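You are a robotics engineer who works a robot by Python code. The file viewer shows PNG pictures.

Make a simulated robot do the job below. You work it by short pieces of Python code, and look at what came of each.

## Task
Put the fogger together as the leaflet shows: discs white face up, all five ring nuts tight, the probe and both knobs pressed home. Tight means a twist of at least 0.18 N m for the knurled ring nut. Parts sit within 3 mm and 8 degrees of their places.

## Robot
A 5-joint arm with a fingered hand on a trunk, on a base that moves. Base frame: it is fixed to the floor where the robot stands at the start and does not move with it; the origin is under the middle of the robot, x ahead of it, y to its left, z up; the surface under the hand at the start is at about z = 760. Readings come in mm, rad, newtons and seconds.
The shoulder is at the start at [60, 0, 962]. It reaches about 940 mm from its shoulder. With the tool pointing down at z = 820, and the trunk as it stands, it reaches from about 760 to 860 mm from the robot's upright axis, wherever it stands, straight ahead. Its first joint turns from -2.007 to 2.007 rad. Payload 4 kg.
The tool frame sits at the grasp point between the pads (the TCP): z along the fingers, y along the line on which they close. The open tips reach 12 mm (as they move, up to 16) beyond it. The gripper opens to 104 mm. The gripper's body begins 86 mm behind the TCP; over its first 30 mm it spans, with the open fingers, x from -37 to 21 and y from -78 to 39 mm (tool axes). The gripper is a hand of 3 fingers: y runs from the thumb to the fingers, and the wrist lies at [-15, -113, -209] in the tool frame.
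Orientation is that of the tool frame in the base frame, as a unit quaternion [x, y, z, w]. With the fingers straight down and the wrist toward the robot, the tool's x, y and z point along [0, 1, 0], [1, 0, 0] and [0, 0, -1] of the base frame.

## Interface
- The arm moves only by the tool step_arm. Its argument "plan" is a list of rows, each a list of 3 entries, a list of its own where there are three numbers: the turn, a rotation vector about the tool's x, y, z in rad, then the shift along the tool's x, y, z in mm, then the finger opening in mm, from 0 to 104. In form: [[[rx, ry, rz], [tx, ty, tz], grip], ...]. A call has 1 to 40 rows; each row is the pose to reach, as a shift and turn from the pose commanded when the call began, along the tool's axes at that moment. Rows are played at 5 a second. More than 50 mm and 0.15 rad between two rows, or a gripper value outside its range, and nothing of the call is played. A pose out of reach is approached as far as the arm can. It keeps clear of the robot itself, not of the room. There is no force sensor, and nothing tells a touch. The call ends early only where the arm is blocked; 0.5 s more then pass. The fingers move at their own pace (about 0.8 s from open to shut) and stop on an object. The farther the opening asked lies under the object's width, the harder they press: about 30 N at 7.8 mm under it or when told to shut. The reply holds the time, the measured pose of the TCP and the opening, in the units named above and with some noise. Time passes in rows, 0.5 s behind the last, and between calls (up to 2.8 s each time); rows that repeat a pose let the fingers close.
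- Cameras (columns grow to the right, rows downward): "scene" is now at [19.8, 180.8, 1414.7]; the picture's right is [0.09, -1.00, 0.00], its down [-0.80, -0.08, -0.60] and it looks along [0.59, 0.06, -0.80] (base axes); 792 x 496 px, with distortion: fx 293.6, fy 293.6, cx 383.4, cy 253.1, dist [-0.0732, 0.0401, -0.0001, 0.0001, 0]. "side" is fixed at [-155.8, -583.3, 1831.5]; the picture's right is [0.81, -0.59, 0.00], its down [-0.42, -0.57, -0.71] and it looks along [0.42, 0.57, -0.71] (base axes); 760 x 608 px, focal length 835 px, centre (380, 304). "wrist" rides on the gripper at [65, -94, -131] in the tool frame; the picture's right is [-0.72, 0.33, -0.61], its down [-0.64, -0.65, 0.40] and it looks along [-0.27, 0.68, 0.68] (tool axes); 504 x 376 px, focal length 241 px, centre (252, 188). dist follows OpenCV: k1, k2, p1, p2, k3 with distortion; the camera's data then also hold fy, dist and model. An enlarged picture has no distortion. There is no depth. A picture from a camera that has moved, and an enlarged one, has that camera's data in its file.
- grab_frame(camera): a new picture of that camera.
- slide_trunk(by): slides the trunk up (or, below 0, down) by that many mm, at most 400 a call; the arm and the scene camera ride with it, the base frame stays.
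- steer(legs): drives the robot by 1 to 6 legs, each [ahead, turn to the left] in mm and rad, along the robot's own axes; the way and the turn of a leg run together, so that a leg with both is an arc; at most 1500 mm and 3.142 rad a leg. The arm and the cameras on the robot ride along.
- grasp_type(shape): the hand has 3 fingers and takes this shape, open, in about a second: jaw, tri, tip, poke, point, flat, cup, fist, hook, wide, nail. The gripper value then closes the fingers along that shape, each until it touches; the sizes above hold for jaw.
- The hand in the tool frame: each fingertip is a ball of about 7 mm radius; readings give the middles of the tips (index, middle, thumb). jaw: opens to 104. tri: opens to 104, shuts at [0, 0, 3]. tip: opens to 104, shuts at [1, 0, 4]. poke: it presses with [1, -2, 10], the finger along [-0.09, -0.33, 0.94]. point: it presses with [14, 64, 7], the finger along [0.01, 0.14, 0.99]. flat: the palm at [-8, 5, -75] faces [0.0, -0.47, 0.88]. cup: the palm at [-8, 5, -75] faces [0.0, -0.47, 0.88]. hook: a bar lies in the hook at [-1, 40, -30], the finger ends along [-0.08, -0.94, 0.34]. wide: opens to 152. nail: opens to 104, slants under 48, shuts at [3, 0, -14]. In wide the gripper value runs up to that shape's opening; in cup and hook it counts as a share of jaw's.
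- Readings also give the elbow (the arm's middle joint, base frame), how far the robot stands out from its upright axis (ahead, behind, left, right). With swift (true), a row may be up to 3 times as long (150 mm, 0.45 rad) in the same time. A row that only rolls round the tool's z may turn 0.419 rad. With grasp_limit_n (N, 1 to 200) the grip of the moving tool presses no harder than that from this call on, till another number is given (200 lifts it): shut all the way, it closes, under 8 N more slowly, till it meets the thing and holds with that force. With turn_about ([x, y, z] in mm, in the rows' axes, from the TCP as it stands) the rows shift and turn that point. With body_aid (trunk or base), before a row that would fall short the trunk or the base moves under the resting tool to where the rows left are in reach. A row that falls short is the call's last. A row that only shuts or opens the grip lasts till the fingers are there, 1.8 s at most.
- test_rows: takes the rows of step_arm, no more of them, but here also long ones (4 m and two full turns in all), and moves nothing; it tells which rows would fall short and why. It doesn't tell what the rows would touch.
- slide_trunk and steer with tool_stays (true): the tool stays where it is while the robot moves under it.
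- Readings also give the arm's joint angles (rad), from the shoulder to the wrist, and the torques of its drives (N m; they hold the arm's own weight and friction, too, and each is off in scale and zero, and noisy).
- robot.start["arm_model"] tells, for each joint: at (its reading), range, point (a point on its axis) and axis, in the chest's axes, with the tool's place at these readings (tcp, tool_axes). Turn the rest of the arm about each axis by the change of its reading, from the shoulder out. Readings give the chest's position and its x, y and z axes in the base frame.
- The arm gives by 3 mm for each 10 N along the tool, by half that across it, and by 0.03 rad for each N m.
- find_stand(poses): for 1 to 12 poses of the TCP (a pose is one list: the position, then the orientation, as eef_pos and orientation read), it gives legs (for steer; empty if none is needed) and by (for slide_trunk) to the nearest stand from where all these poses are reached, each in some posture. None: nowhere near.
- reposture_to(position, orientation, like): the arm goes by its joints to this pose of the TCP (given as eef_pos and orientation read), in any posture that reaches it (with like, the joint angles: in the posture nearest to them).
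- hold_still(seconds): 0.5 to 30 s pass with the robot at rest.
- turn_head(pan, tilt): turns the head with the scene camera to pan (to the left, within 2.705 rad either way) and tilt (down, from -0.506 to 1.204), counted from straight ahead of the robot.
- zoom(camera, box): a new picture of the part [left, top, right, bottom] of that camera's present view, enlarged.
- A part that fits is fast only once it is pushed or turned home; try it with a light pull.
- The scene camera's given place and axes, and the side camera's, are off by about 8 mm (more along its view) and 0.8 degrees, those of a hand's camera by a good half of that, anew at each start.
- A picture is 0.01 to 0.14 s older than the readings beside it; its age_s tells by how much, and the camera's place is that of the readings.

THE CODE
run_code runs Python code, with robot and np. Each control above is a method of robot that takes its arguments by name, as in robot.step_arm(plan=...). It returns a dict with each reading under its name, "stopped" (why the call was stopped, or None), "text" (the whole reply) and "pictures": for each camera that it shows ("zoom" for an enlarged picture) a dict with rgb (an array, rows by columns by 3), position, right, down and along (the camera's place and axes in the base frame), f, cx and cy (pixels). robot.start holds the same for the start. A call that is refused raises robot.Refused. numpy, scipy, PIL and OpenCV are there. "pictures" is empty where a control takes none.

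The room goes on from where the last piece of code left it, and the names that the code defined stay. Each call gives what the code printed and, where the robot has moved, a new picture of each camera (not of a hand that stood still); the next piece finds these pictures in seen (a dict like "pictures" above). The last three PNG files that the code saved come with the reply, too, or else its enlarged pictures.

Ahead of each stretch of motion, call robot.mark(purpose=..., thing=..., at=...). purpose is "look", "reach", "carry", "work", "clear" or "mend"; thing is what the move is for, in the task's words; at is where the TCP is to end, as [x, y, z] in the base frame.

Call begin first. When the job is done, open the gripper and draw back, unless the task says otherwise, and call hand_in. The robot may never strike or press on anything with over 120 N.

Request:
begin()

```text
The code runs in /workdir/runs/start0.
time_s: 0.0
eef_pos: [263.6, 590.2, 1019.1]
orientation: [0.183, 0.983, 0.001, -0.003]
width: 103.5
shape: jaw
fingertips: [[6.7, 58.1, 3.5], [-11.4, 58.5, 3.6], [-0.3, -59.2, 1.8]]
joint angles: [-1.213, 0.361, 0.0, 1.419, 0.0, 0.714, 0.01]
joint torques: [0.8, -15.98, 2.68, -7.99, 0.05, -0.92, 0.16]
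elbow: [112.4, 143.7, 1265.9]
trunk travel left (down, up): [-475.0, 515.0]
robot x, y, heading: [0.3, -1.4, -0.001]
stands out: [310.0, 286.0, 660.0, 326.0]
chest position: [0.7, -0.4, 961.7]
chest axes: [[1.0, 0.0, 0.0], [0.0, 1.0, -0.0002], [0.0, 0.0002, 1.0]]
head pan, tilt: [0.094, 0.93]
at 0 s; pictures: scene, wrist, side
```

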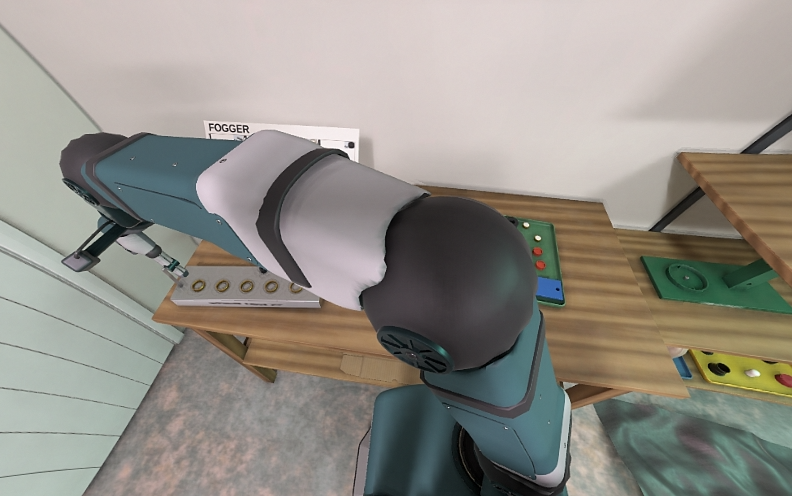

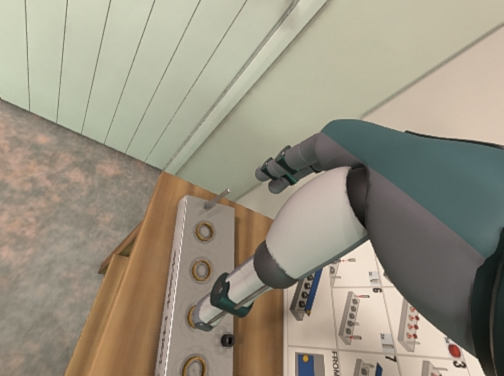

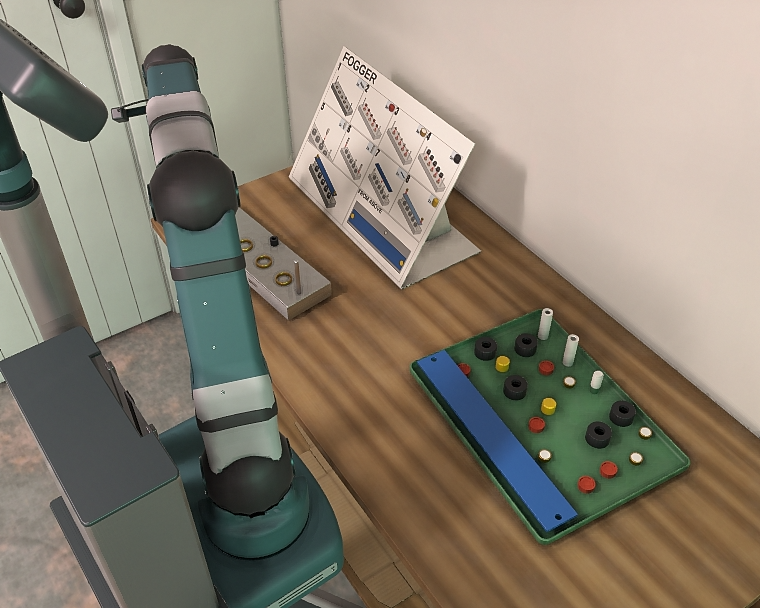

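```python
from PIL import Image
import cv2, json
print(robot.start.keys())
print(json.dumps(robot.start['arm_model'],default=str))
def sv(p,name,scale=1):
    im=Image.fromarray(p['rgb'])
    if scale!=1: im=im.resize((int(im.width*scale),int(im.height*scale)),Image.LANCZOS)
    im.save(name)
Z={}
def zoom(cam,box,name=None):
    r=robot.zoom(camera=cam,box=box)
    p=r['pictures']['zoom']
    if name: sv(p,name+'.png'); Z[name]=p
    return p
p=zoom('side',[280,35,490,295],'leaf')
print({k:(v if k!='rgb' else v.shape) for k,v in p.items()})
p=zoom('side',[400,295,700,555],'tray')
p=zoom('side',[220,190,350,325],'body')
```

```text
dict_keys(['stopped', 'text', 'time_s', 'eef_pos', 'orientation', 'width', 'shape', 'fingertips', 'joint angles', 'joint torques', 'elbow', 'trunk travel left (down, up)', 'robot x, y, heading', 'stands out', 'chest position', 'chest axes', 'head pan, tilt', 'pictures', 'arm_model'])
{"at": [-1.21283, 0.36198, 0.0, 1.41913, 0.0, 0.71454, 0.01047], "range": [[-1.95477, 1.95477], [-0.31416, 2.70526], [0.0, 0.0], [0.03491, 2.56563], [0.0, 0.0], [-2.00713, 2.00713], [-3.00197, 3.00197]], "point": [[60.0, -0.2, -99.9], [60.0, -0.2, 0.1], [72.6, 33.5, 95.3], [114.4, 145.0, 304.2], [156.0, 256.3, 317.1], [238.6, 477.2, 266.8], [253.3, 516.7, 210.9]], "axis": [[0.0, 0.0002, -1.0], [-0.9366, 0.3503, 0.0001], [0.0, 0.0, 0.0], [-0.9366, 0.3503, 0.0001], [0.0, 0.0, 0.0], [-0.9366, 0.3503, 0.0001], [0.2109, 0.5639, -0.7985]], "slides": [false, false, false, false, false, false, false], "tcp": [263.9, 589.1, 57.7], "tool_axes": [[-0.9336, 0.3582, 0.0064], [0.3582, 0.9337, 0.0003], [-0.0059, 0.0025, -1.0]]}
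{'position': array([-155.8, -583.3, 1831.5]), 'right': array([ 0.8062, -0.5916,  0.    ]), 'down': array([-0.4174, -0.5688, -0.7087]), 'along': array([ 0.4193,  0.5714, -0.7055]), 'f': 1953.2, 'cx': 368.3, 'cy': 629.0, 'age_s': 0.083, 'rgb': (608, 760, 3)}
at 0 s; pictures: leaf.png, tray.png, body.png
```

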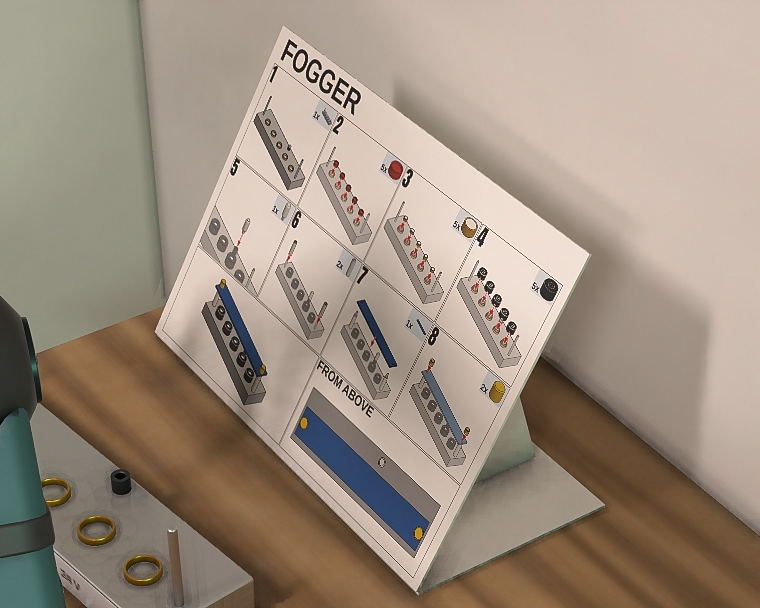

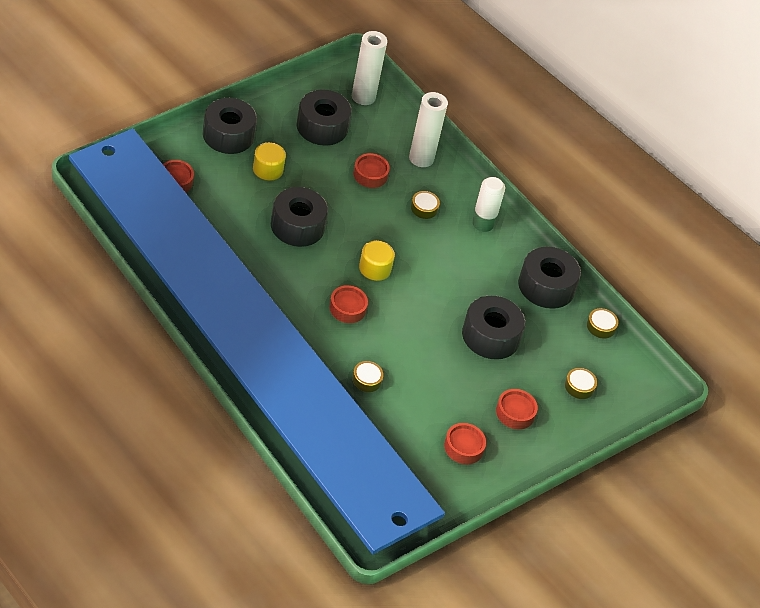

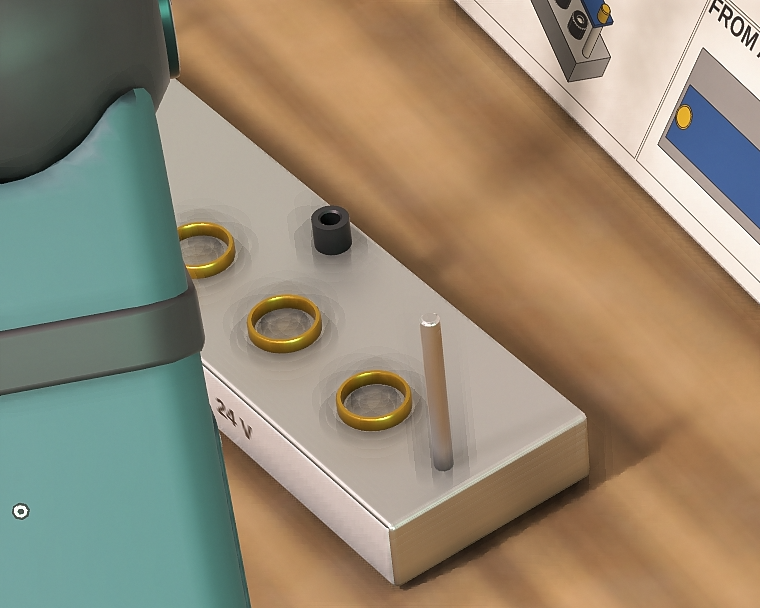

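```python
p=zoom('side',[310,55,420,155],'l1')
p=zoom('side',[375,105,480,205],'l2')
p=zoom('side',[290,110,400,215],'l3')
```

```text
at 0 s; pictures: l1.png, l2.png, l3.png
```

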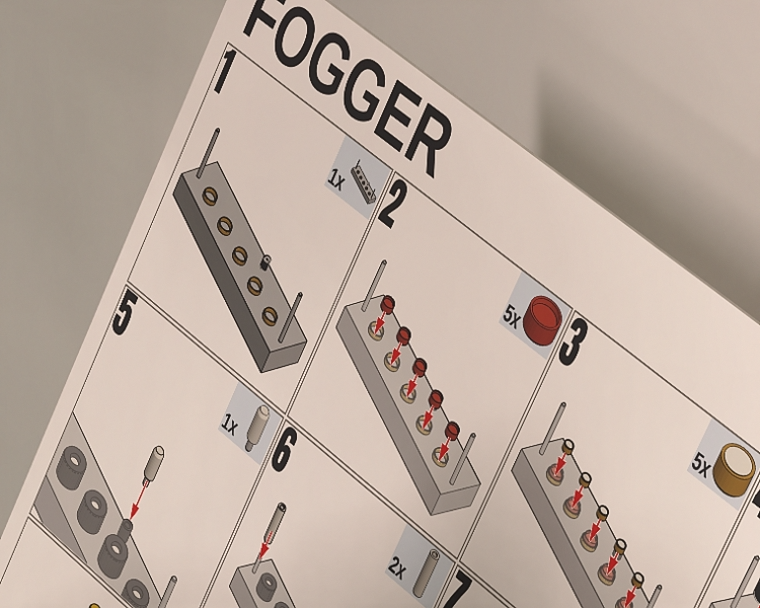

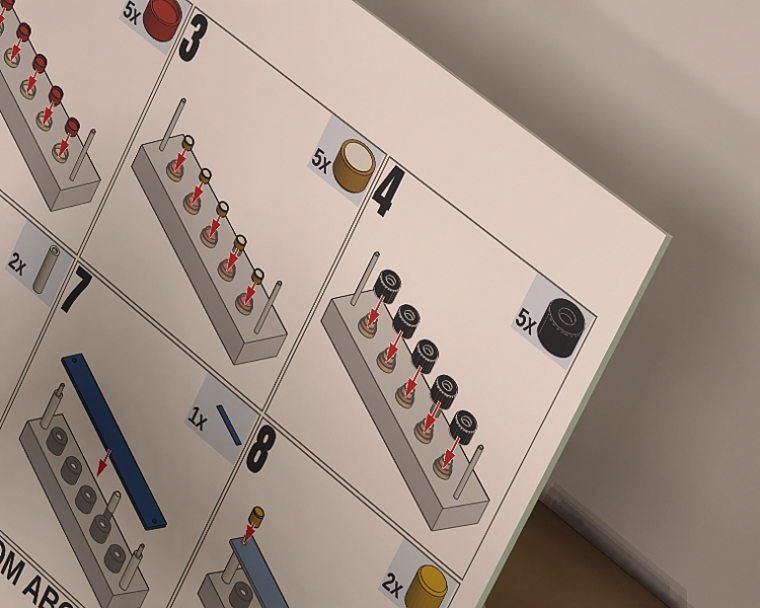

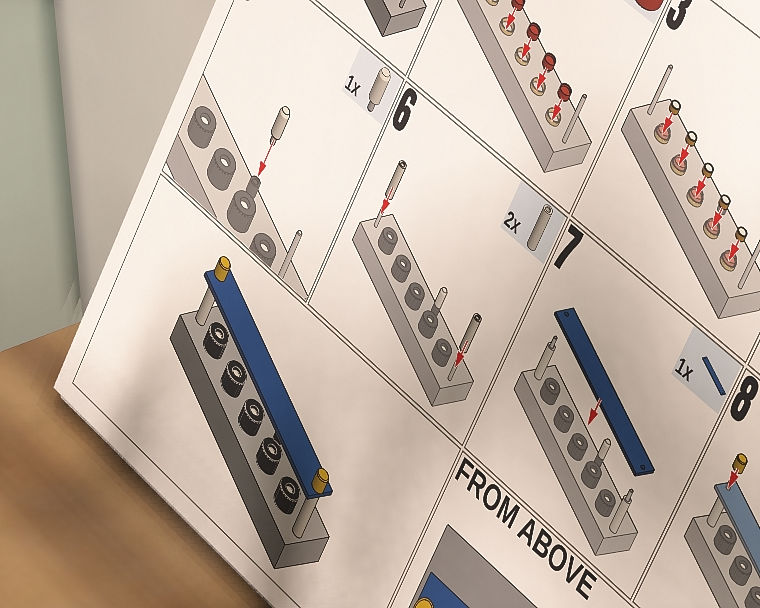

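```python
p=zoom('side',[340,160,460,285],'l4')
p=zoom('side',[440,300,590,420],'t1')
p=zoom('side',[530,375,680,495],'t2')
```

```text
at 0 s; pictures: l4.png, t1.png, t2.png
```

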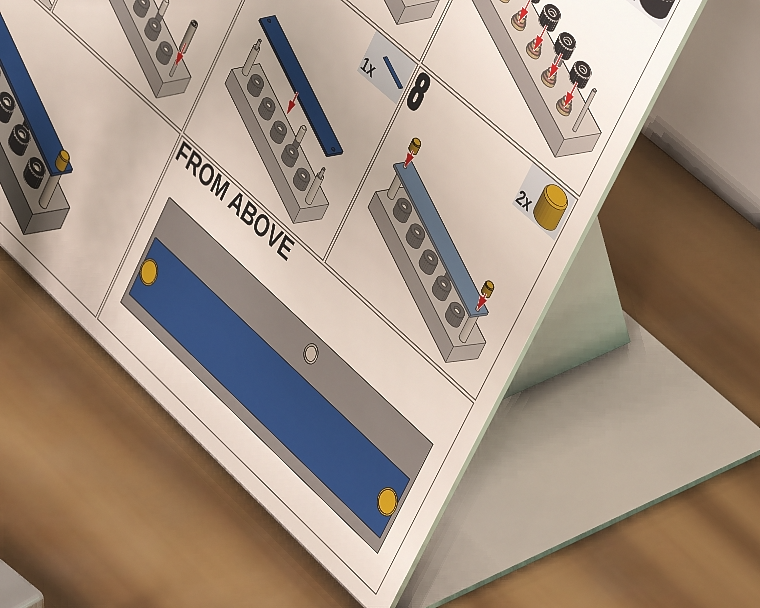

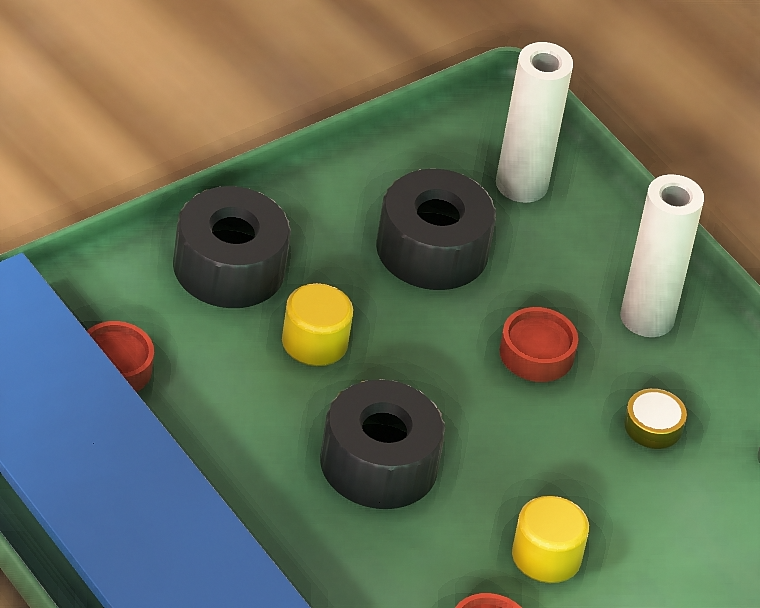

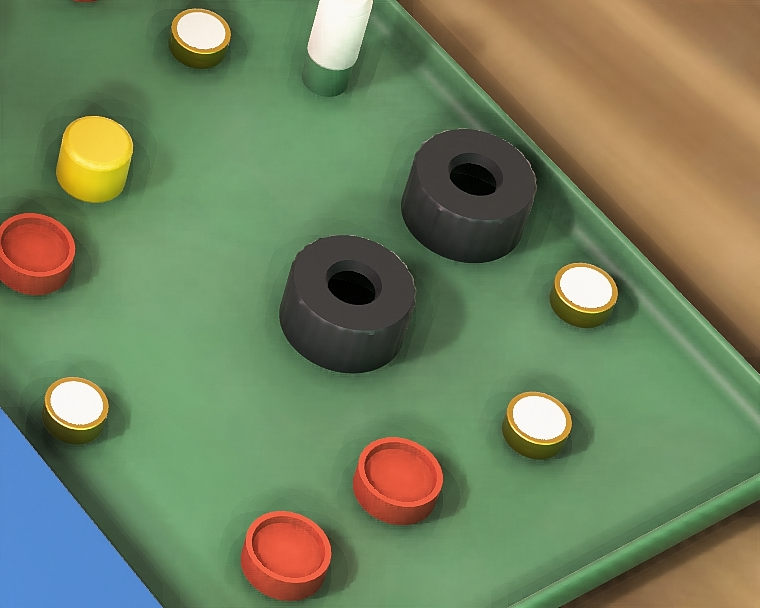

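```python
p=zoom('scene',[480,200,600,320],'s1')
p=zoom('scene',[160,240,340,330],'s2')
p=zoom('side',[400,335,520,435],'t3')
```

```text
at 0 s; pictures: s1.png, s2.png, t3.png
```

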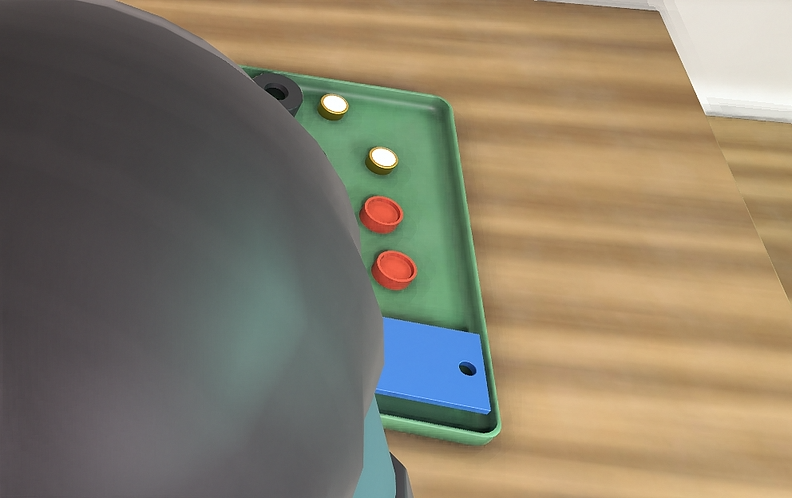

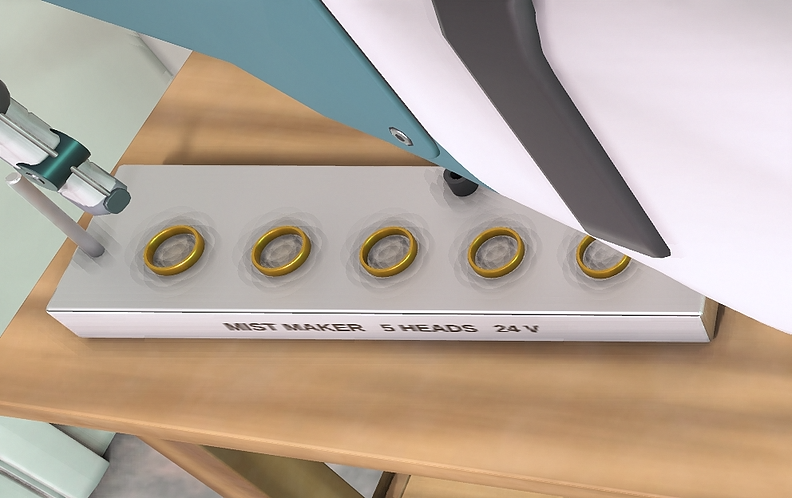

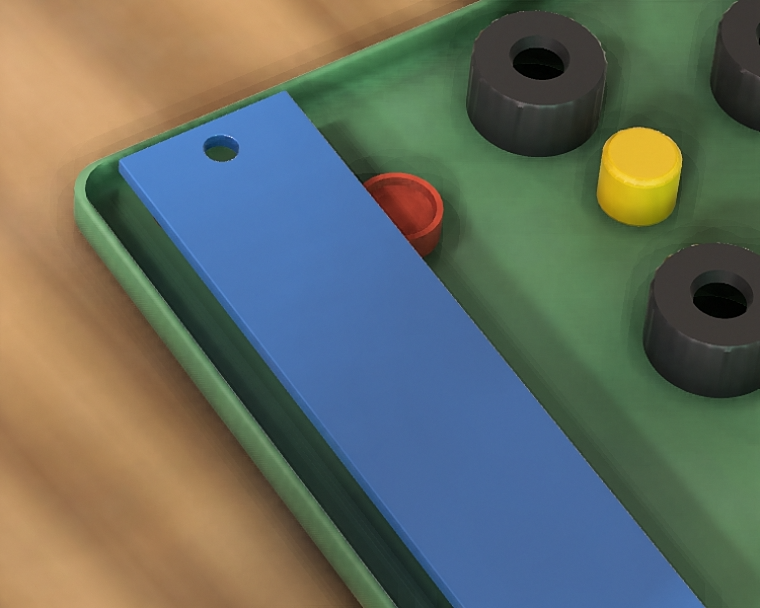

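```python
import time
from scipy.spatial.transform import Rotation as Rot
from scipy.optimize import least_squares
np.set_printoptions(precision=3,suppress=True,linewidth=160)
def ray(p,u,v):
    d=p['right']*(u-p['cx'])/p['f']+p['down']*(v-p['cy'])/p['f']+p['along']
    return np.array(p['position'],float),d/np.linalg.norm(d)
def hit(p,u,v,z):
    o,d=ray(p,u,v); return o+d*(z-o[2])/d[2]
def proj(p,X):
    X=np.asarray(X,float)-p['position']
    z=X@p['along']
    return np.stack([p['cx']+p['f']*(X@p['right'])/z,p['cy']+p['f']*(X@p['down'])/z],-1)
def tri(*rs):
    A=np.zeros((3,3));b=np.zeros(3)
    for o,d in rs:
        M=np.eye(3)-np.outer(d,d);A+=M;b+=M@o
    X=np.linalg.solve(A,b)
    return X,[np.linalg.norm(np.cross(X-o,d)) for o,d in rs]
print('ring3',tri(ray(Z['body'],203,246),ray(Z['s2'],388,249)))
print('ring4',tri(ray(Z['body'],285,319),ray(Z['s2'],496,250)))
print('corner',tri(ray(Z['body'],393,530),ray(Z['s2'],702,315)))
print('corner bot',tri(ray(Z['body'],398,586),ray(Z['s2'],711,342)))
print('disc',tri(ray(Z['t2'],586,287),ray(Z['s1'],334,103)))
print('disc',tri(ray(Z['t2'],539,417),ray(Z['s1'],383,157)))
print('cup',tri(ray(Z['t2'],399,471),ray(Z['s1'],382,210)))
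print('cup',tri(ray(Z['t2'],287,546),ray(Z['s1'],396,267)))
print('barhole',tri(ray(Z['tray'],399,519),ray(Z['s1'],467,369)))
for k in ['scene','wrist','side']:
    print(k,{a:(b if a!='rgb' else b.shape) for a,b in robot.start['pictures'][k].items()})
r=robot.test_rows(plan=[[[0,0,0.15],[0,0,0],100],[[0,0,0.3],[0,0,0],100]])
print(r['text'])
r=robot.test_rows(plan=[[[0,0,0.0],[0,0,50],100],[[0,0,0.0],[0,0,100],100],[[0,0,0.0],[0,-100,150],100]])
print(r['text'])
```

```text
ring3 (array([365.235, 570.341, 762.433]), [np.float64(0.05686562462305967), np.float64(0.05686562462311206)])
ring4 (array([366.734, 501.686, 769.174]), [np.float64(0.2901247480915175), np.float64(0.29012474809167993)])
corner (array([338.262, 370.548, 765.555]), [np.float64(0.12139896696800562), np.float64(0.12139896696793451)])
corner bot (array([337.324, 370.547, 733.465]), [np.float64(0.5744042311796064), np.float64(0.5744042311794381)])
disc (array([ 649.481, -193.715,  763.511]), [np.float64(1.7934248943832138), np.float64(1.7934248943832751)])
disc (array([ 599.944, -218.125,  763.818]), [np.float64(1.359891253671685), np.float64(1.3598912536714272)])
cup (array([ 551.035, -206.648,  764.134]), [np.float64(1.2348832575166862), np.float64(1.2348832575167241)])
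cup (array([ 504.019, -205.48 ,  764.101]), [np.float64(0.4677129366309275), np.float64(0.4677129366308053)])
barhole (array([ 422.389, -225.286,  774.793]), [np.float64(0.10480588167322351), np.float64(0.10480588167290544)])
scene {'position': array([  19.8,  180.8, 1414.7]), 'right': array([ 0.095, -0.996,  0.   ]), 'down': array([-0.798, -0.076, -0.598]), 'along': array([ 0.595,  0.057, -0.802]), 'f': 293.6, 'cx': 383.4, 'cy': 253.1, 'fy': 293.6, 'dist': array([-0.073,  0.04 , -0.   ,  0.   ,  0.   ]), 'model': 'radial', 'age_s': 0.075, 'rgb': (496, 792, 3)}
wrist {'position': array([ 171. ,  524.8, 1151.2]), 'right': array([0.791, 0.046, 0.61 ]), 'down': array([ 0.362, -0.839, -0.407]), 'along': array([ 0.493,  0.542, -0.68 ]), 'f': 241.1, 'cx': 252.0, 'cy': 188.0, 'age_s': 0.077, 'rgb': (376, 504, 3)}
side {'position': array([-155.8, -583.3, 1831.5]), 'right': array([ 0.806, -0.592,  0.   ]), 'down': array([-0.417, -0.569, -0.709]), 'along': array([ 0.419,  0.571, -0.706]), 'f': 835.2, 'cx': 380.0, 'cy': 304.0, 'age_s': 0.083, 'rgb': (608, 760, 3)}
would fall short: row 1, 2 (row 1: the arm can't take that pose from this posture; short by 2.0 mm and 0.122 rad; no clear posture reaches the last pose from here; it does with the tool turned by [0.524, 0.07, 0.0] rad about the base axes; with body_aid the robot looks for a place from which the rows are in reach)
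fingertips at the last pose, as now bent (base frame): [[295.0, 639.0, 1016.0], [309.0, 629.0, 1015.0], [227.0, 543.0, 1018.0]]
every row is in reach
fingertips at the last pose, as now bent (base frame): [[242.0, 553.0, 867.0], [259.0, 547.0, 865.0], [206.0, 441.0, 867.0]]
at 0 s; pictures: scene, wrist, side
```

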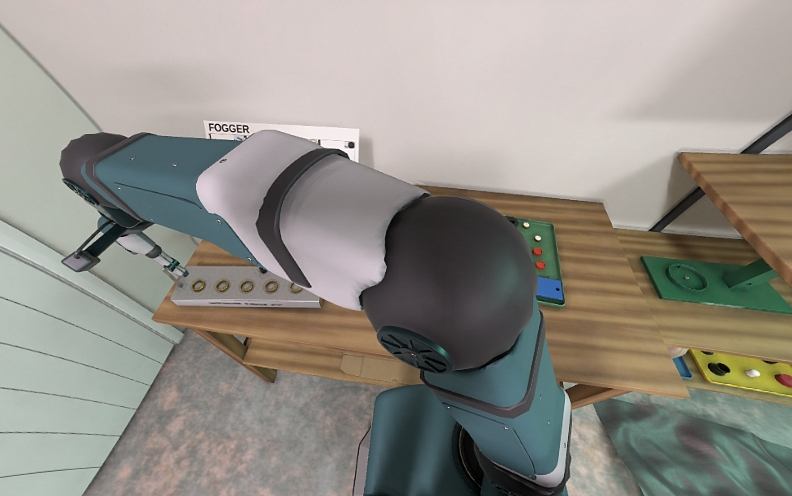

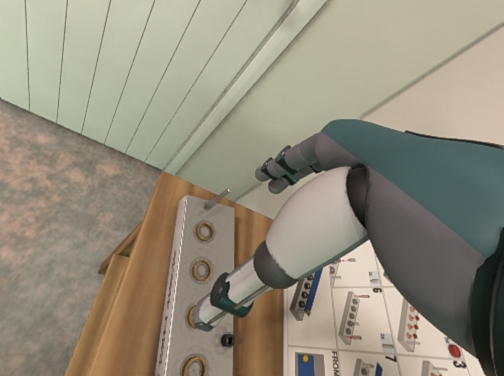

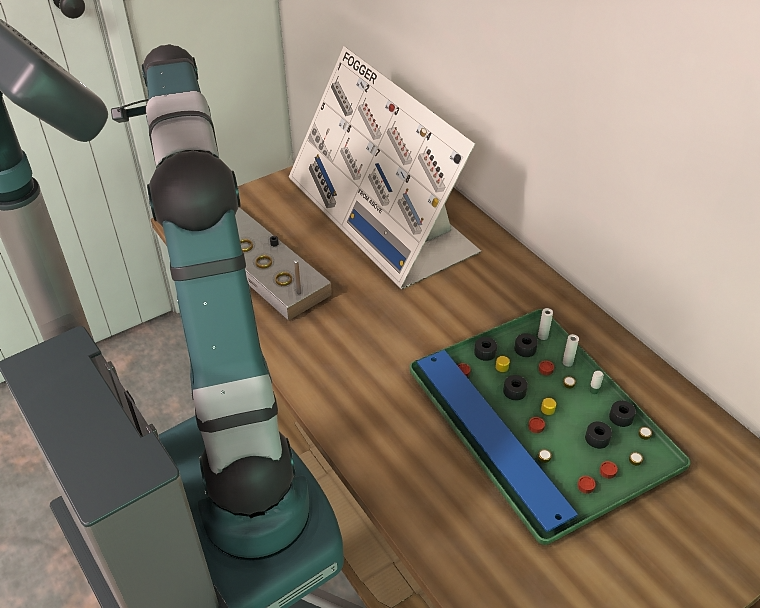

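```python
t=time.time()
p=zoom('wrist',[150,170,280,270],'w0a'); print(time.time()-t,{k:(v if k!='rgb' else v.shape) for k,v in p.items()})
p=zoom('wrist',[140,270,280,376],'w0b'); print({k:(v if k!='rgb' else v.shape) for k,v in p.items()})
p=zoom('wrist',[235,130,335,205],'w0c'); print({k:(v if k!='rgb' else v.shape) for k,v in p.items()})
r=robot.zoom(camera='wrist',box=[235,130,335,205]); print(r.keys()); print(r['text'])
r=robot.grab_frame(camera='wrist'); print(r.keys()); print(r['text']); print({k:(v if k!='rgb' else v.shape) for k,v in r['pictures']['wrist'].items()})
import os; print(os.listdir('.'))
```

```text
1.13541841506958 {'position': array([ 171. ,  524.8, 1151.2]), 'right': array([0.791, 0.046, 0.61 ]), 'down': array([ 0.362, -0.839, -0.407]), 'along': array([ 0.493,  0.542, -0.68 ]), 'f': 906.6, 'cx': 391.1, 'cy': 67.7, 'age_s': 0.077, 'rgb': (376, 504, 3)}
{'position': array([ 171. ,  524.8, 1151.2]), 'right': array([0.791, 0.046, 0.61 ]), 'down': array([ 0.362, -0.839, -0.407]), 'along': array([ 0.493,  0.542, -0.68 ]), 'f': 855.3, 'cx': 401.0, 'cy': -290.9, 'age_s': 0.077, 'rgb': (376, 504, 3)}
{'position': array([ 171. ,  524.8, 1151.2]), 'right': array([0.791, 0.046, 0.61 ]), 'down': array([ 0.362, -0.839, -0.407]), 'along': array([ 0.493,  0.542, -0.68 ]), 'f': 1208.9, 'cx': 86.6, 'cy': 290.8, 'age_s': 0.077, 'rgb': (376, 504, 3)}
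dict_keys(['stopped', 'text', '5.01 times; it has an f, cx and cy of its own', 'pictures'])
5.01 times; it has an f, cx and cy of its own
dict_keys(['stopped', 'text', 'taken', 'pictures'])
taken
{'position': array([ 171. ,  524.8, 1151.2]), 'right': array([0.791, 0.046, 0.61 ]), 'down': array([ 0.362, -0.839, -0.407]), 'along': array([ 0.493,  0.542, -0.68 ]), 'f': 241.1, 'cx': 252.0, 'cy': 188.0, 'age_s': 0.077, 'rgb': (376, 504, 3)}
['l1.png', 'w0a.png', 'now.json', '.link', 'tray.png', 'w0c.png', 'leaf.png', 'l2.png', '.new', 'l3.png', '.mark', 'w0b.png', 't3.png', '.shown', 's2.png', 's1.png', 't2.png', 'printed.txt', 'l4.png', 'body.png', 'pics', 't1.png']
at 0 s; pictures: w0a.png, w0b.png, w0c.png
```

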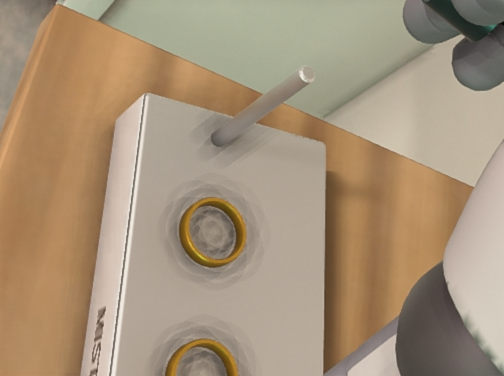

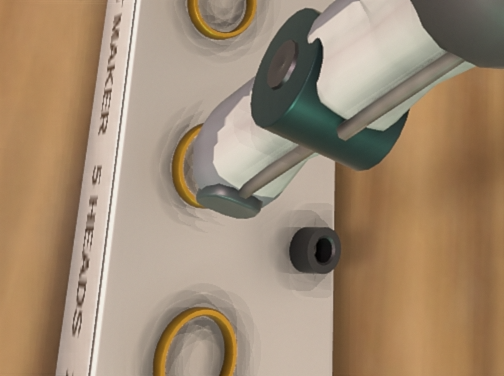

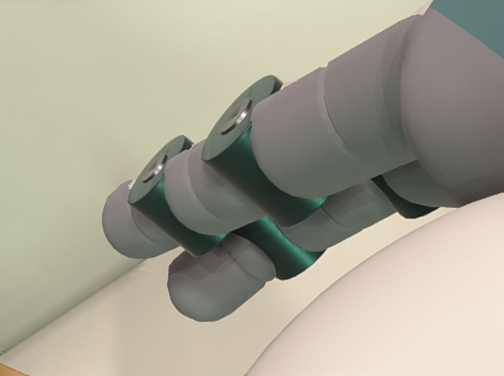

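```python
SIZE={'wrist':(504,376),'side':(760,608),'scene':(792,496)}
F0={'wrist':(241.1,252.,188.),'side':(835.2,380.,304.),'scene':(293.6,383.4,253.1)}
def mosaic(cam,box,s=6.0):
    """pinhole picture at s-fold scale over box (approx. in undistorted px)"""
    W,H=SIZE[cam]; f0,cx0,cy0=F0[cam]
    l,t,r,b=box
    tw,th=W/s,H/s
    nx=max(1,int(np.ceil((r-l-tw)/(tw*0.88)-1e-6))+1); ny=max(1,int(np.ceil((b-t-th)/(th*0.88)-1e-6))+1)
    xs=np.linspace(l,r-tw,nx) if nx>1 else [(l+r-tw)/2]
    ys=np.linspace(t,b-th,ny) if ny>1 else [(t+b-th)/2]
    tiles=[]
    for y in ys:
        for x in xs:
            x=min(max(x,0),W-tw); y2=min(max(y,0),H-th)
            tiles.append(robot.zoom(camera=cam,box=[float(x),float(y2),float(x+tw),float(y2+th)])['pictures']['zoom'])
    if len(tiles)==1:
        p=dict(tiles[0]); p['cam']=cam; return p
    F=f0*s
    u0=min(-p['cx']/p['f'] for p in tiles); u1=max((W-p['cx'])/p['f'] for p in tiles)
    v0=min(-p['cy']/p['f'] for p in tiles); v1=max((H-p['cy'])/p['f'] for p in tiles)
    cx=-u0*F; cy=-v0*F
    Wd=int((u1-u0)*F); Hd=int((v1-v0)*F)
    acc=np.zeros((Hd,Wd,3),np.float32); wt=np.zeros((Hd,Wd),np.float32)
    wy=np.minimum(np.arange(H)+.5,H-np.arange(H)-.5); wx=np.minimum(np.arange(W)+.5,W-np.arange(W)-.5)
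    w0=(np.minimum(wy[:,None],wx[None,:]).astype(np.float32))**2
    for p in tiles:
        k=F/p['f']
        # pixel centres at +0.5
        M=np.array([[k,0,cx-k*p['cx']+0.5*k-0.5],[0,k,cy-k*p['cy']+0.5*k-0.5]])
        w=cv2.warpAffine(w0,M,(Wd,Hd),flags=cv2.INTER_LINEAR)
        im=cv2.warpAffine(p['rgb'].astype(np.float32),M,(Wd,Hd),flags=cv2.INTER_CUBIC,borderMode=cv2.BORDER_REPLICATE)
        acc+=im*w[...,None]; wt+=w
    out=dict(tiles[0]); out['rgb']=np.clip(acc/np.maximum(wt,1e-6)[...,None],0,255).astype(np.uint8)
    out['f']=F; out['cx']=cx; out['cy']=cy; out['cam']=cam
    return out
t=time.time()
M0={}
M0['wrist']=mosaic('wrist',[120,130,350,376])
M0['side_body']=mosaic('side',[225,200,345,320])
M0['side_tray']=mosaic('side',[405,300,695,550])
M0['scene_body']=mosaic('scene',[140,235,340,330])
M0['scene_tray']=mosaic('scene',[490,190,620,320])
print(time.time()-t)
for k,p in M0.items(): print(k,p['rgb'].shape,p['f'],p['cx'],p['cy'])
sv(M0['wrist'],'a.png'); sv(M0['side_tray'],'b.png'); sv(M0['scene_body'],'c.png')
```

```text
31.169554233551025
wrist (1475, 1380, 3) 1446.6 792.0285062240664 347.94431535269706
side_body (719, 759, 3) 5011.200000000001 949.8588150807901 623.9758707360863
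side_tray (1500, 1740, 3) 5011.200000000001 -149.89272578422958 24.205313267200257
scene_body (599, 1249, 3) 1761.6000000000001 1510.1386641129998 118.08666507062487
scene_tray (815, 833, 3) 1761.6000000000001 -639.4726849364141 396.51513523195416
at 0 s; pictures: a.png, b.png, c.png
```

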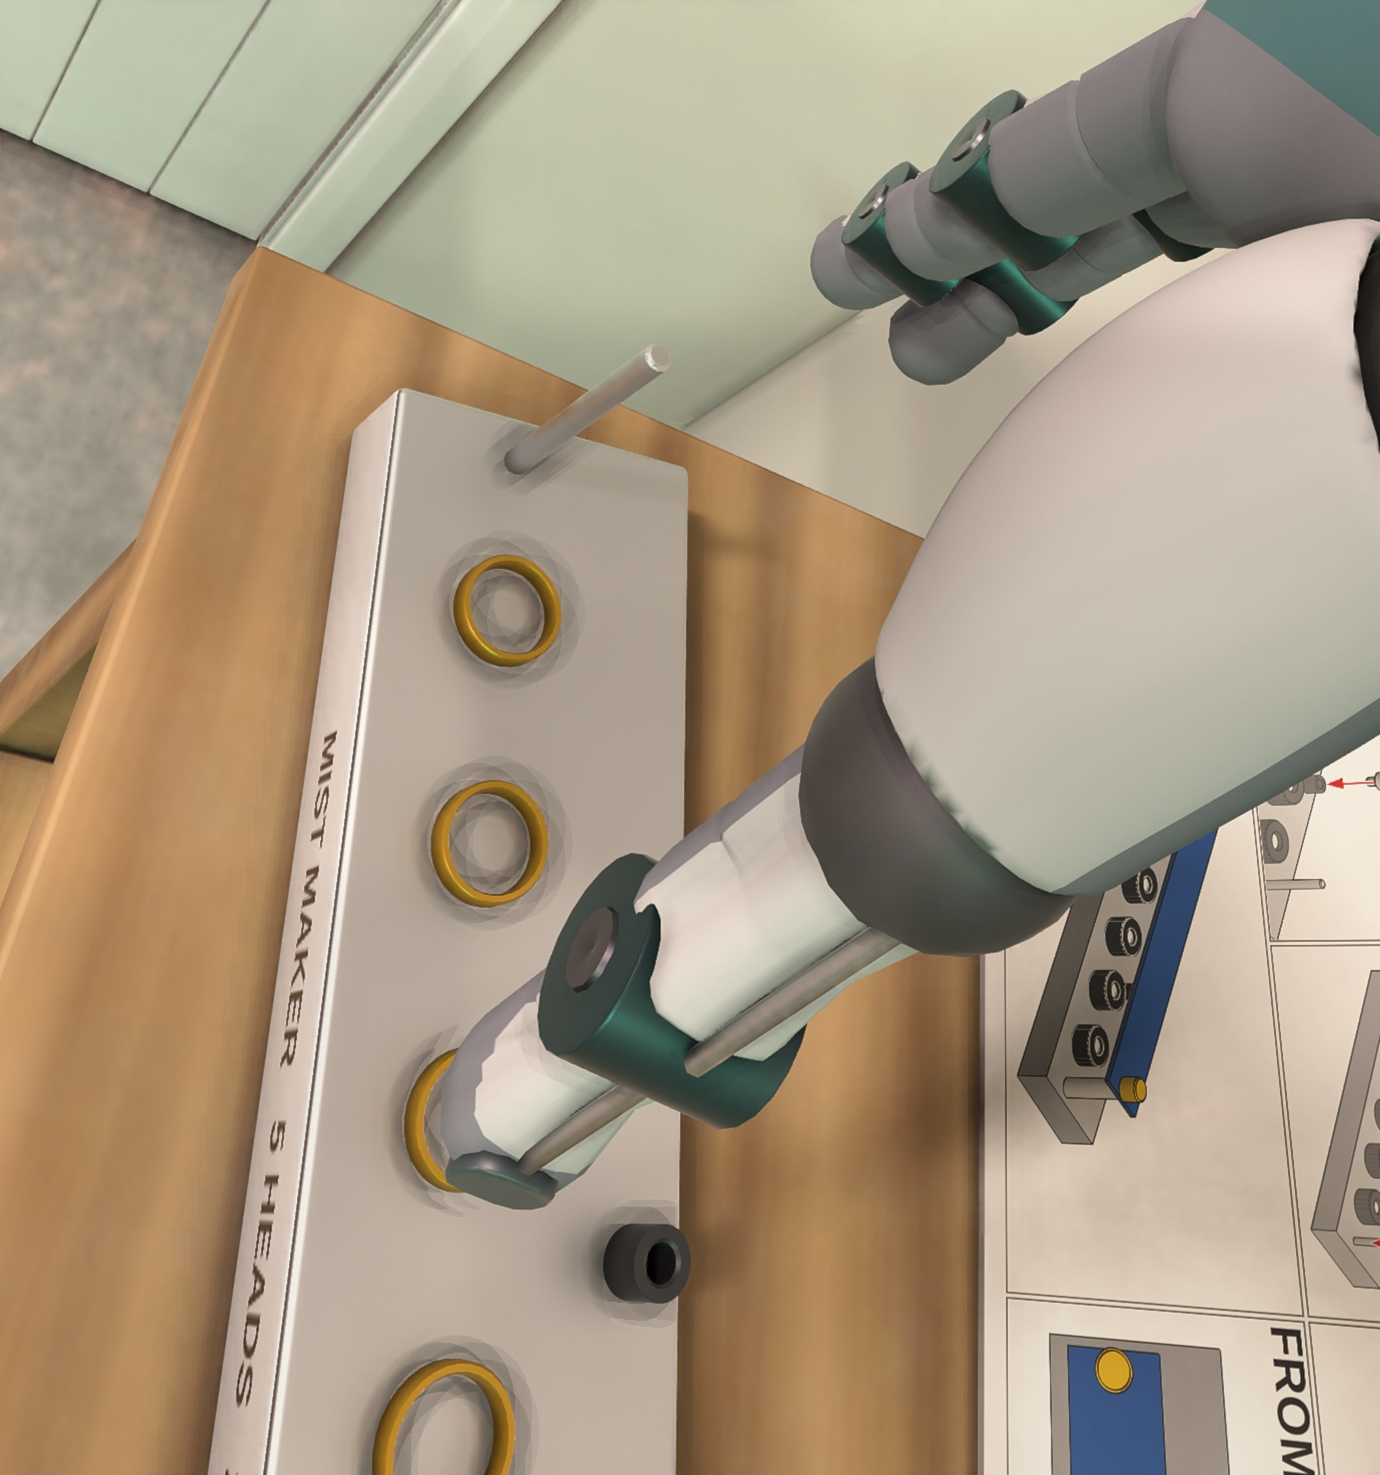

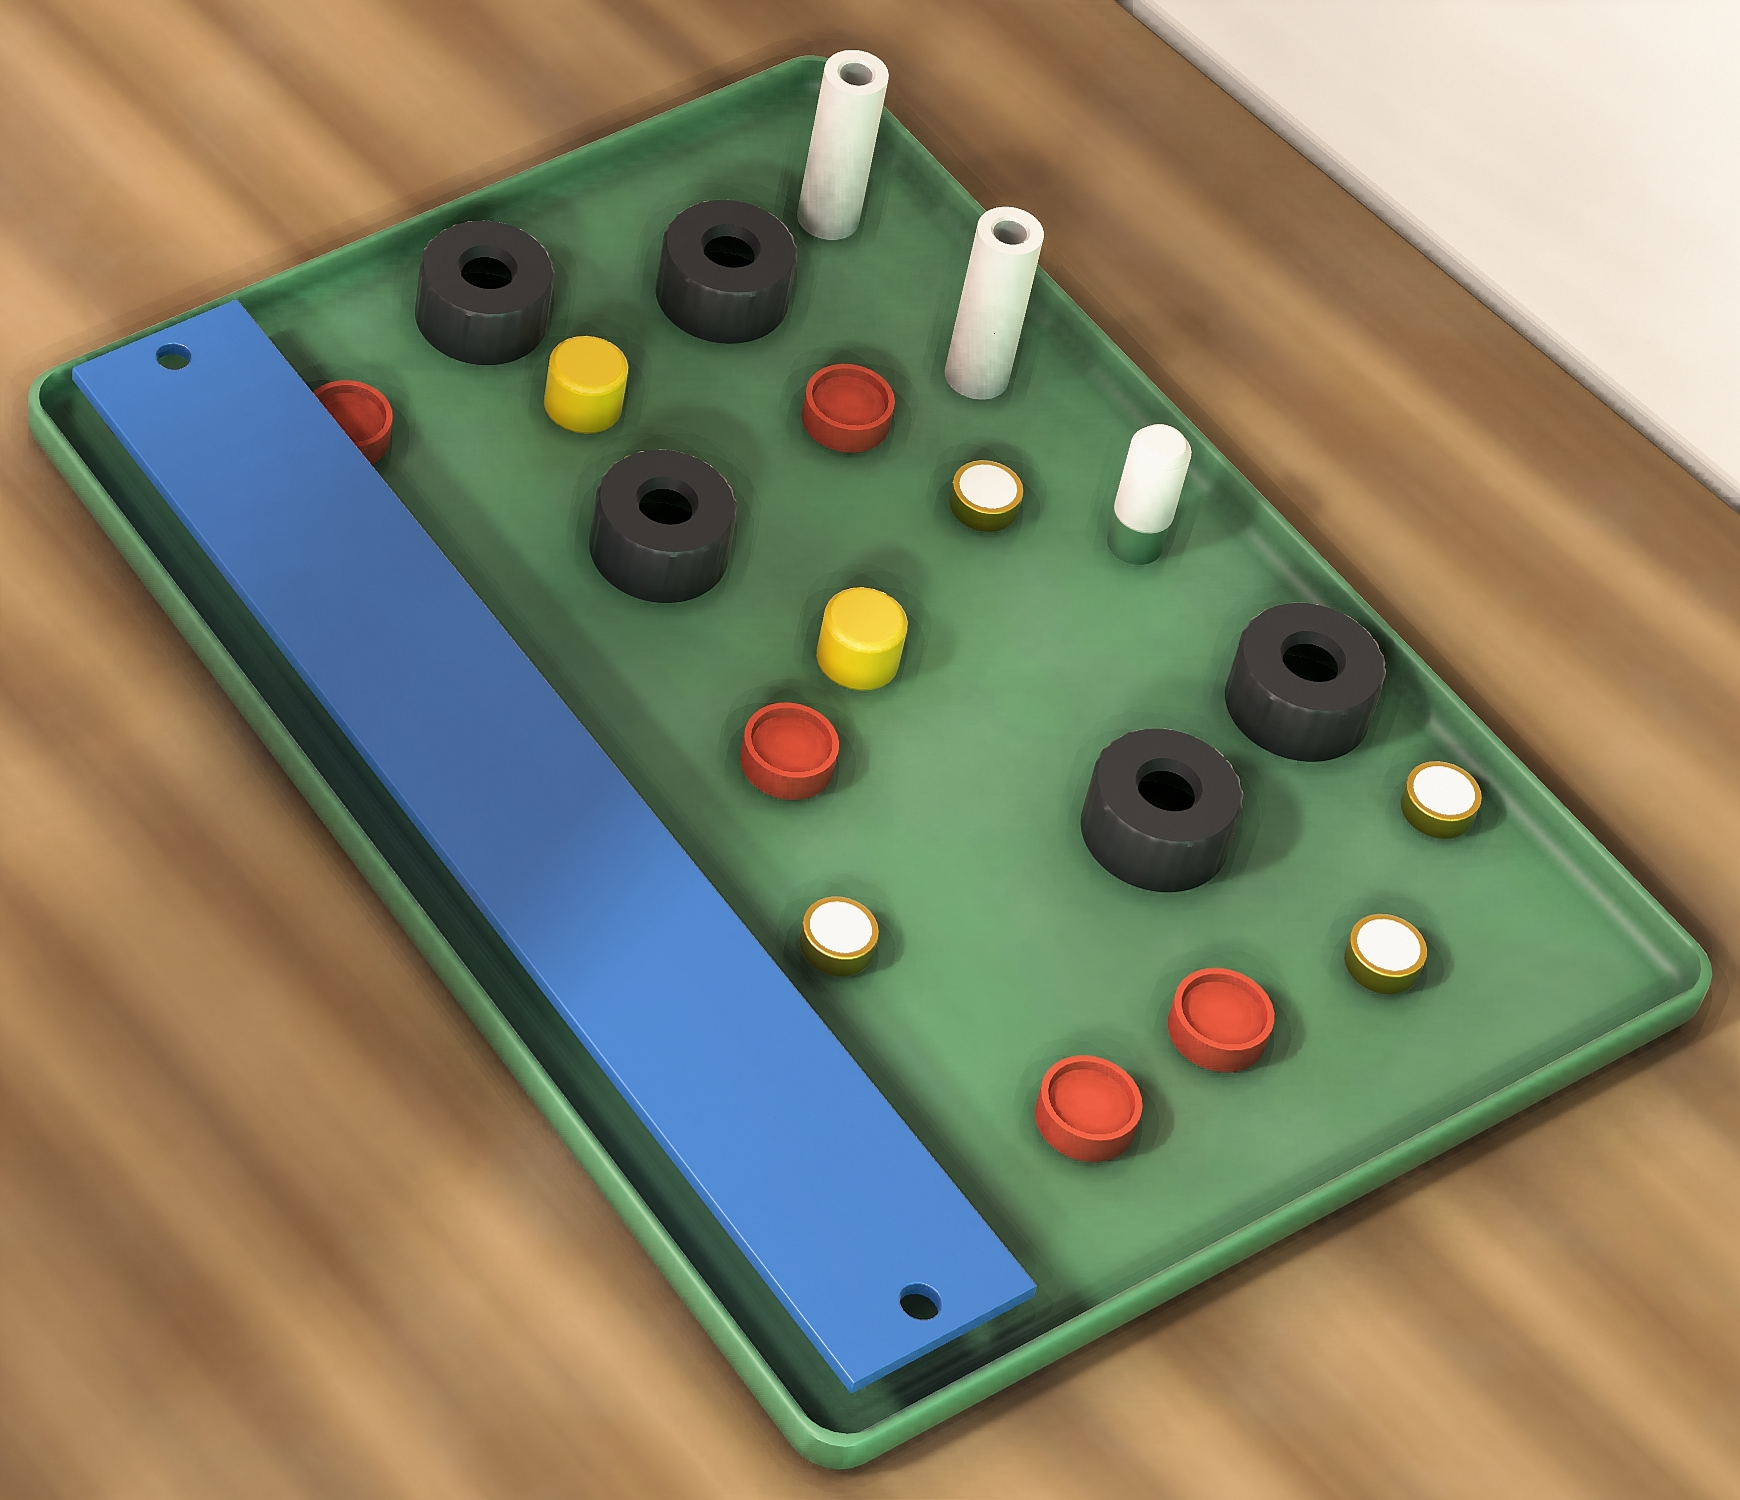

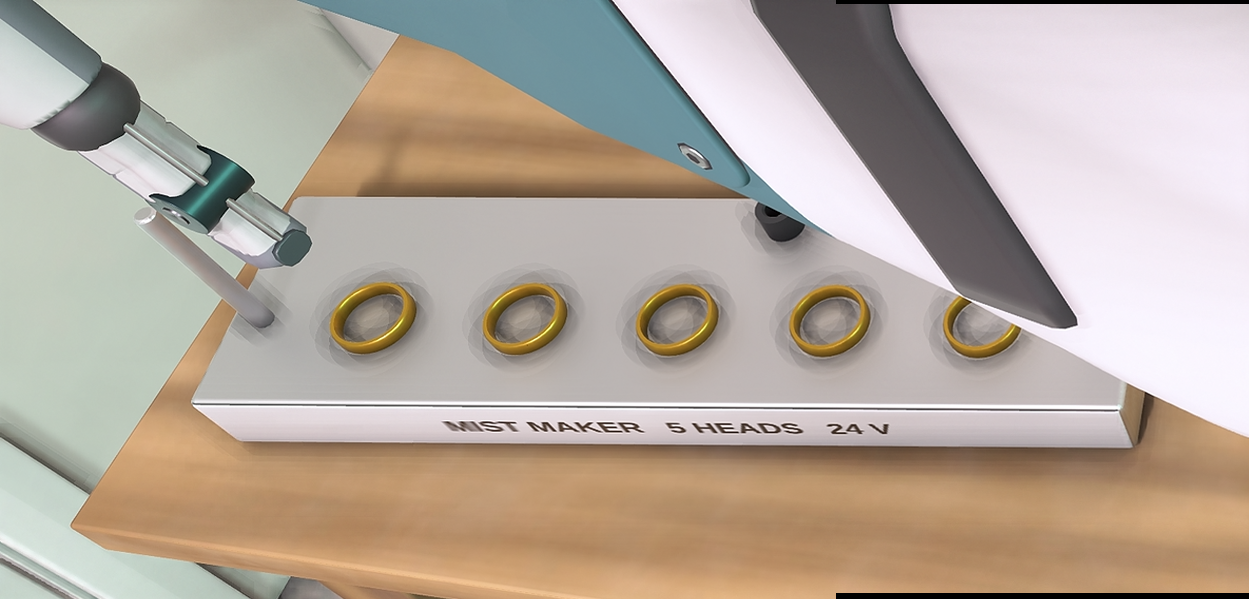

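```python
W0,SB,ST,CB,CT=M0['wrist'],M0['side_body'],M0['side_tray'],M0['scene_body'],M0['scene_tray']
for k in Z: Z[k]['cam']='side' if k[0] in 'lbt' else ('scene' if k[0]=='s' else 'wrist')
def corr(p,c):
    """apply mount correction c (rotvec, shift in camera axes)"""
    R=np.stack([p['right'],p['down'],p['along']],1)
    U,_,Vt=np.linalg.svd(R); R=U@Vt
    q=dict(p); q['position']=p['position']+R@c[3:6]
    R2=R@Rot.from_rotvec(c[:3]).as_matrix()
    q['right'],q['down'],q['along']=R2.T
    return q
obs=[(W0,'pLt',657,359),(W0,'pLb',518,460),(W0,'cFL',401,391),(W0,'cBL',688,468),(W0,'bFL',353,436),(W0,'r1',510,609),(W0,'r2',493,843),(W0,'sock',662,1263),(W0,'tab',259,246),(W0,'nail',500,1185),
(CB,'pLt',146,215),(CB,'pLb',262,318),(CB,'cFL',192,404),(CB,'cBL',298,197),(CB,'bFL',238,440),(CB,'cFR',1119,410),(CB,'bFR',1133,447),(CB,'r1',371,315),(CB,'r2',522,316),(CB,'r3',675,317),(CB,'r4',828,318),(CB,'tab',72,526),(CB,'nail',291,247),
(Z['body'],'r3',203,246),(Z['body'],'r4',285,319),(Z['body'],'r5',374,395),(Z['body'],'pRt',430,320),(Z['body'],'pRb',443,464),(Z['body'],'sock',331,218),(Z['body'],'cFR',393,530),(Z['body'],'bFR',398,586),(Z['body'],'cBR',586,414),
(Z['t2'],'d1',586,287),(Z['s1'],'d1',334,103),(Z['t2'],'d2',539,417),(Z['s1'],'d2',383,157),(Z['t2'],'c1',399,471),(Z['s1'],'c1',382,210),(Z['t2'],'c2',287,546),(Z['s1'],'c2',396,267),(ST,'hR',921,1301),(Z['s1'],'hR',467,369)]
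free=['tab','nail','d1','d2','c1','c2','hR']
def model(x):
    cx,cy,yaw,zt,H,L,yf,yb,pitch,rh,pp,ph,sx,sy,sh=x[18:33]
    R=Rot.from_rotvec([0,0,yaw]).as_matrix()
    f=lambda a,b,z: np.array([cx,cy,0])+R@np.array([a,b,0])+[0,0,z]
    P={f'r{i+1}':f(0,(2-i)*pitch,zt+rh) for i in range(5)}
    P.update(pLt=f(0,pp,zt+ph),pLb=f(0,pp,zt),pRt=f(0,-pp,zt+ph),pRb=f(0,-pp,zt),cFL=f(-yf,L,zt),cFR=f(-yf,-L,zt),cBL=f(yb,L,zt),cBR=f(yb,-L,zt),bFL=f(-yf,L,zt-H),bFR=f(-yf,-L,zt-H),sock=f(sx,sy,zt+sh))
    for i,n in enumerate(free): P[n]=x[33+3*i:36+3*i]
    return P
ci={'wrist':0,'scene':6,'side':12}
def res(x):
    P=model(x); r=[]
    for p,n,u,v in obs:
        q=corr(p,x[ci[p['cam']]:ci[p['cam']]+6]); r+=list((proj(q,P[n])-[u,v])/1.5)
    r+=list(x[0:3]/0.005)+list(x[3:6]/3)+list(x[6:9]/0.008)+list(x[9:12]/6)+list(x[12:15]/0.008)+list(x[15:18]/6)
    r+=[(P['tab'][2]-P['bFL'][2])/2,(P['d1'][2]-P['bFL'][2]-11)/2,(P['d1'][2]-P['d2'][2]),(P['c1'][2]-P['c2'][2]),(P['c1'][2]-P['bFL'][2]-13)/2]
    return np.array(r)
x0=np.r_[np.zeros(18),365,550,0.1,790,30,190,40,60,65,6,175,80,45,-30,15, 250,760,760, 240,530,1020, 650,-194,770,600,-218,770,551,-206,770,504,-205,770,422,-225,780]
s=least_squares(res,x0); x=s.x
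print(s.cost,x[:18].reshape(3,6)); print(dict(zip('cx,cy,yaw,zt,H,L,yf,yb,pitch,rh,pp,ph,sx,sy,sh'.split(','),np.round(x[18:33],3))))
for k,v in model(x).items(): print(k,v)
print(np.round(s.fun[:2*len(obs)]*1.5,1))
CAL={k:x[i:i+6].copy() for k,i in ci.items()}
C=lambda p: corr(p,CAL[p['cam']])
zt=x[21]-x[22]
for n,(u,v,h) in dict(cupA=(345,410,13),cupB=(850,396,13),cupC=(791,740,13),cupD=(1223,1008,13),cupE=(1090,1096,13),dA=(988,487,11),dB=(841,926,11),dC=(1444,791,11),dD=(1389,945,11),nA=(487,267,28),nB=(731,246,28),nC=(667,499,28),nD=(1169,783,28),nE=(1313,656,28),kA=(588,361,23),kB=(865,615,23),tA=(856,73,65),tB=(1010,231,65),probe=(1161,445,45),hL=(173,356,25),hR=(921,1301,25)).items():
    print(n,hit(C(ST),u,v,zt+h))
```

```text
33.60709223914665 [[-0.006 -0.004  0.001 -0.435  0.447  0.867]
 [-0.001 -0.009 -0.     3.943 -0.317 -1.264]
 [ 0.005 -0.007 -0.    -2.86  -3.818 -0.339]]
{'cx': np.float64(342.387), 'cy': np.float64(551.456), 'yaw': np.float64(0.088), 'zt': np.float64(796.592), 'H': np.float64(33.791), 'L': np.float64(183.11), 'yf': np.float64(36.94), 'yb': np.float64(60.771), 'pitch': np.float64(61.689), 'rh': np.float64(5.292), 'pp': np.float64(169.941), 'ph': np.float64(76.969), 'sx': np.float64(46.558), 'sy': np.float64(-30.681), 'sh': np.float64(14.807)}
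r1 [331.535 674.355 801.885]
r2 [336.961 612.906 801.885]
r3 [342.387 551.456 801.885]
r4 [347.813 490.006 801.885]
r5 [353.239 428.556 801.885]
pLt [327.439 720.738 873.561]
pLb [327.439 720.738 796.592]
pRt [357.335 382.173 873.561]
pRb [357.335 382.173 796.592]
cFL [289.484 730.607 796.592]
cFR [321.696 365.806 796.592]
cBL [386.816 739.201 796.592]
cBR [419.028 374.4   796.592]
bFL [289.484 730.607 762.802]
bFR [321.696 365.806 762.802]
sock [391.463 524.989 811.399]
tab [248.386 780.486 760.989]
nail [ 239.073  529.977 1019.131]
d1 [ 639.036 -182.033  774.329]
d2 [ 590.494 -206.296  774.396]
c1 [ 541.677 -195.2    775.386]
c2 [ 495.625 -194.114  775.441]
hR [ 415.767 -214.208  785.742]
[ 0.  -1.2 -3.4  2.5  0.2 -1.9 -0.2  2.6  0.7 -3.6  1.7  0.7  1.3 -0.3 -0.4 -0.  -0.3  1.6  0.   0.  -0.8  0.8  2.4  2.5 -1.4 -2.  -2.3 -0.8  2.8  0.6 -0.9
 -0.7  0.6  0.9  0.3 -0.3  1.1 -0.2  0.3 -0.1 -0.2 -0.  -1.8 -0.7 -0.   0.1 -2.   0.5  1.1  0.7  0.8  1.   1.   0.9  2.4  1.5  0.5 -0.6 -2.6 -3.9 -0.6  0.3
 -0.6 -0.4  0.2 -0.2 -0.   0.7  0.1 -0.1 -0.1  0.4  0.1 -0.4  0.3  0.6 -0.1  0.2 -0.1 -0.5 -0.2  0.3  0.  -1. ]
cupA [491.432  86.311 775.802]
cupB [608.59    6.968 775.802]
cupC [512.14  -70.67  775.802]
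cupD [ 541.348 -195.501  775.802]
cupE [ 495.649 -194.075  775.802]
dA [617.363 -38.401 773.802]
dB [ 482.706 -120.253  773.802]
dC [ 639.082 -182.07   773.802]
dD [ 590.755 -206.401  773.802]
nA [548.978  94.169 790.802]
nB [610.096  59.433 790.802]
nC [531.982   1.087 790.802]
nD [ 571.378 -145.135  790.802]
nE [ 632.256 -138.647  790.802]
kA [551.566  53.889 785.802]
kB [550.436 -56.878 785.802]
tA [657.337  64.965 827.802]
tB [648.429  -4.253 827.802]
probe [640.522 -72.658 807.802]
hL [458.239 122.312 787.802]
hR [ 414.744 -214.905  787.802]
at 0 s; pictures: none, as the robot has not moved
```

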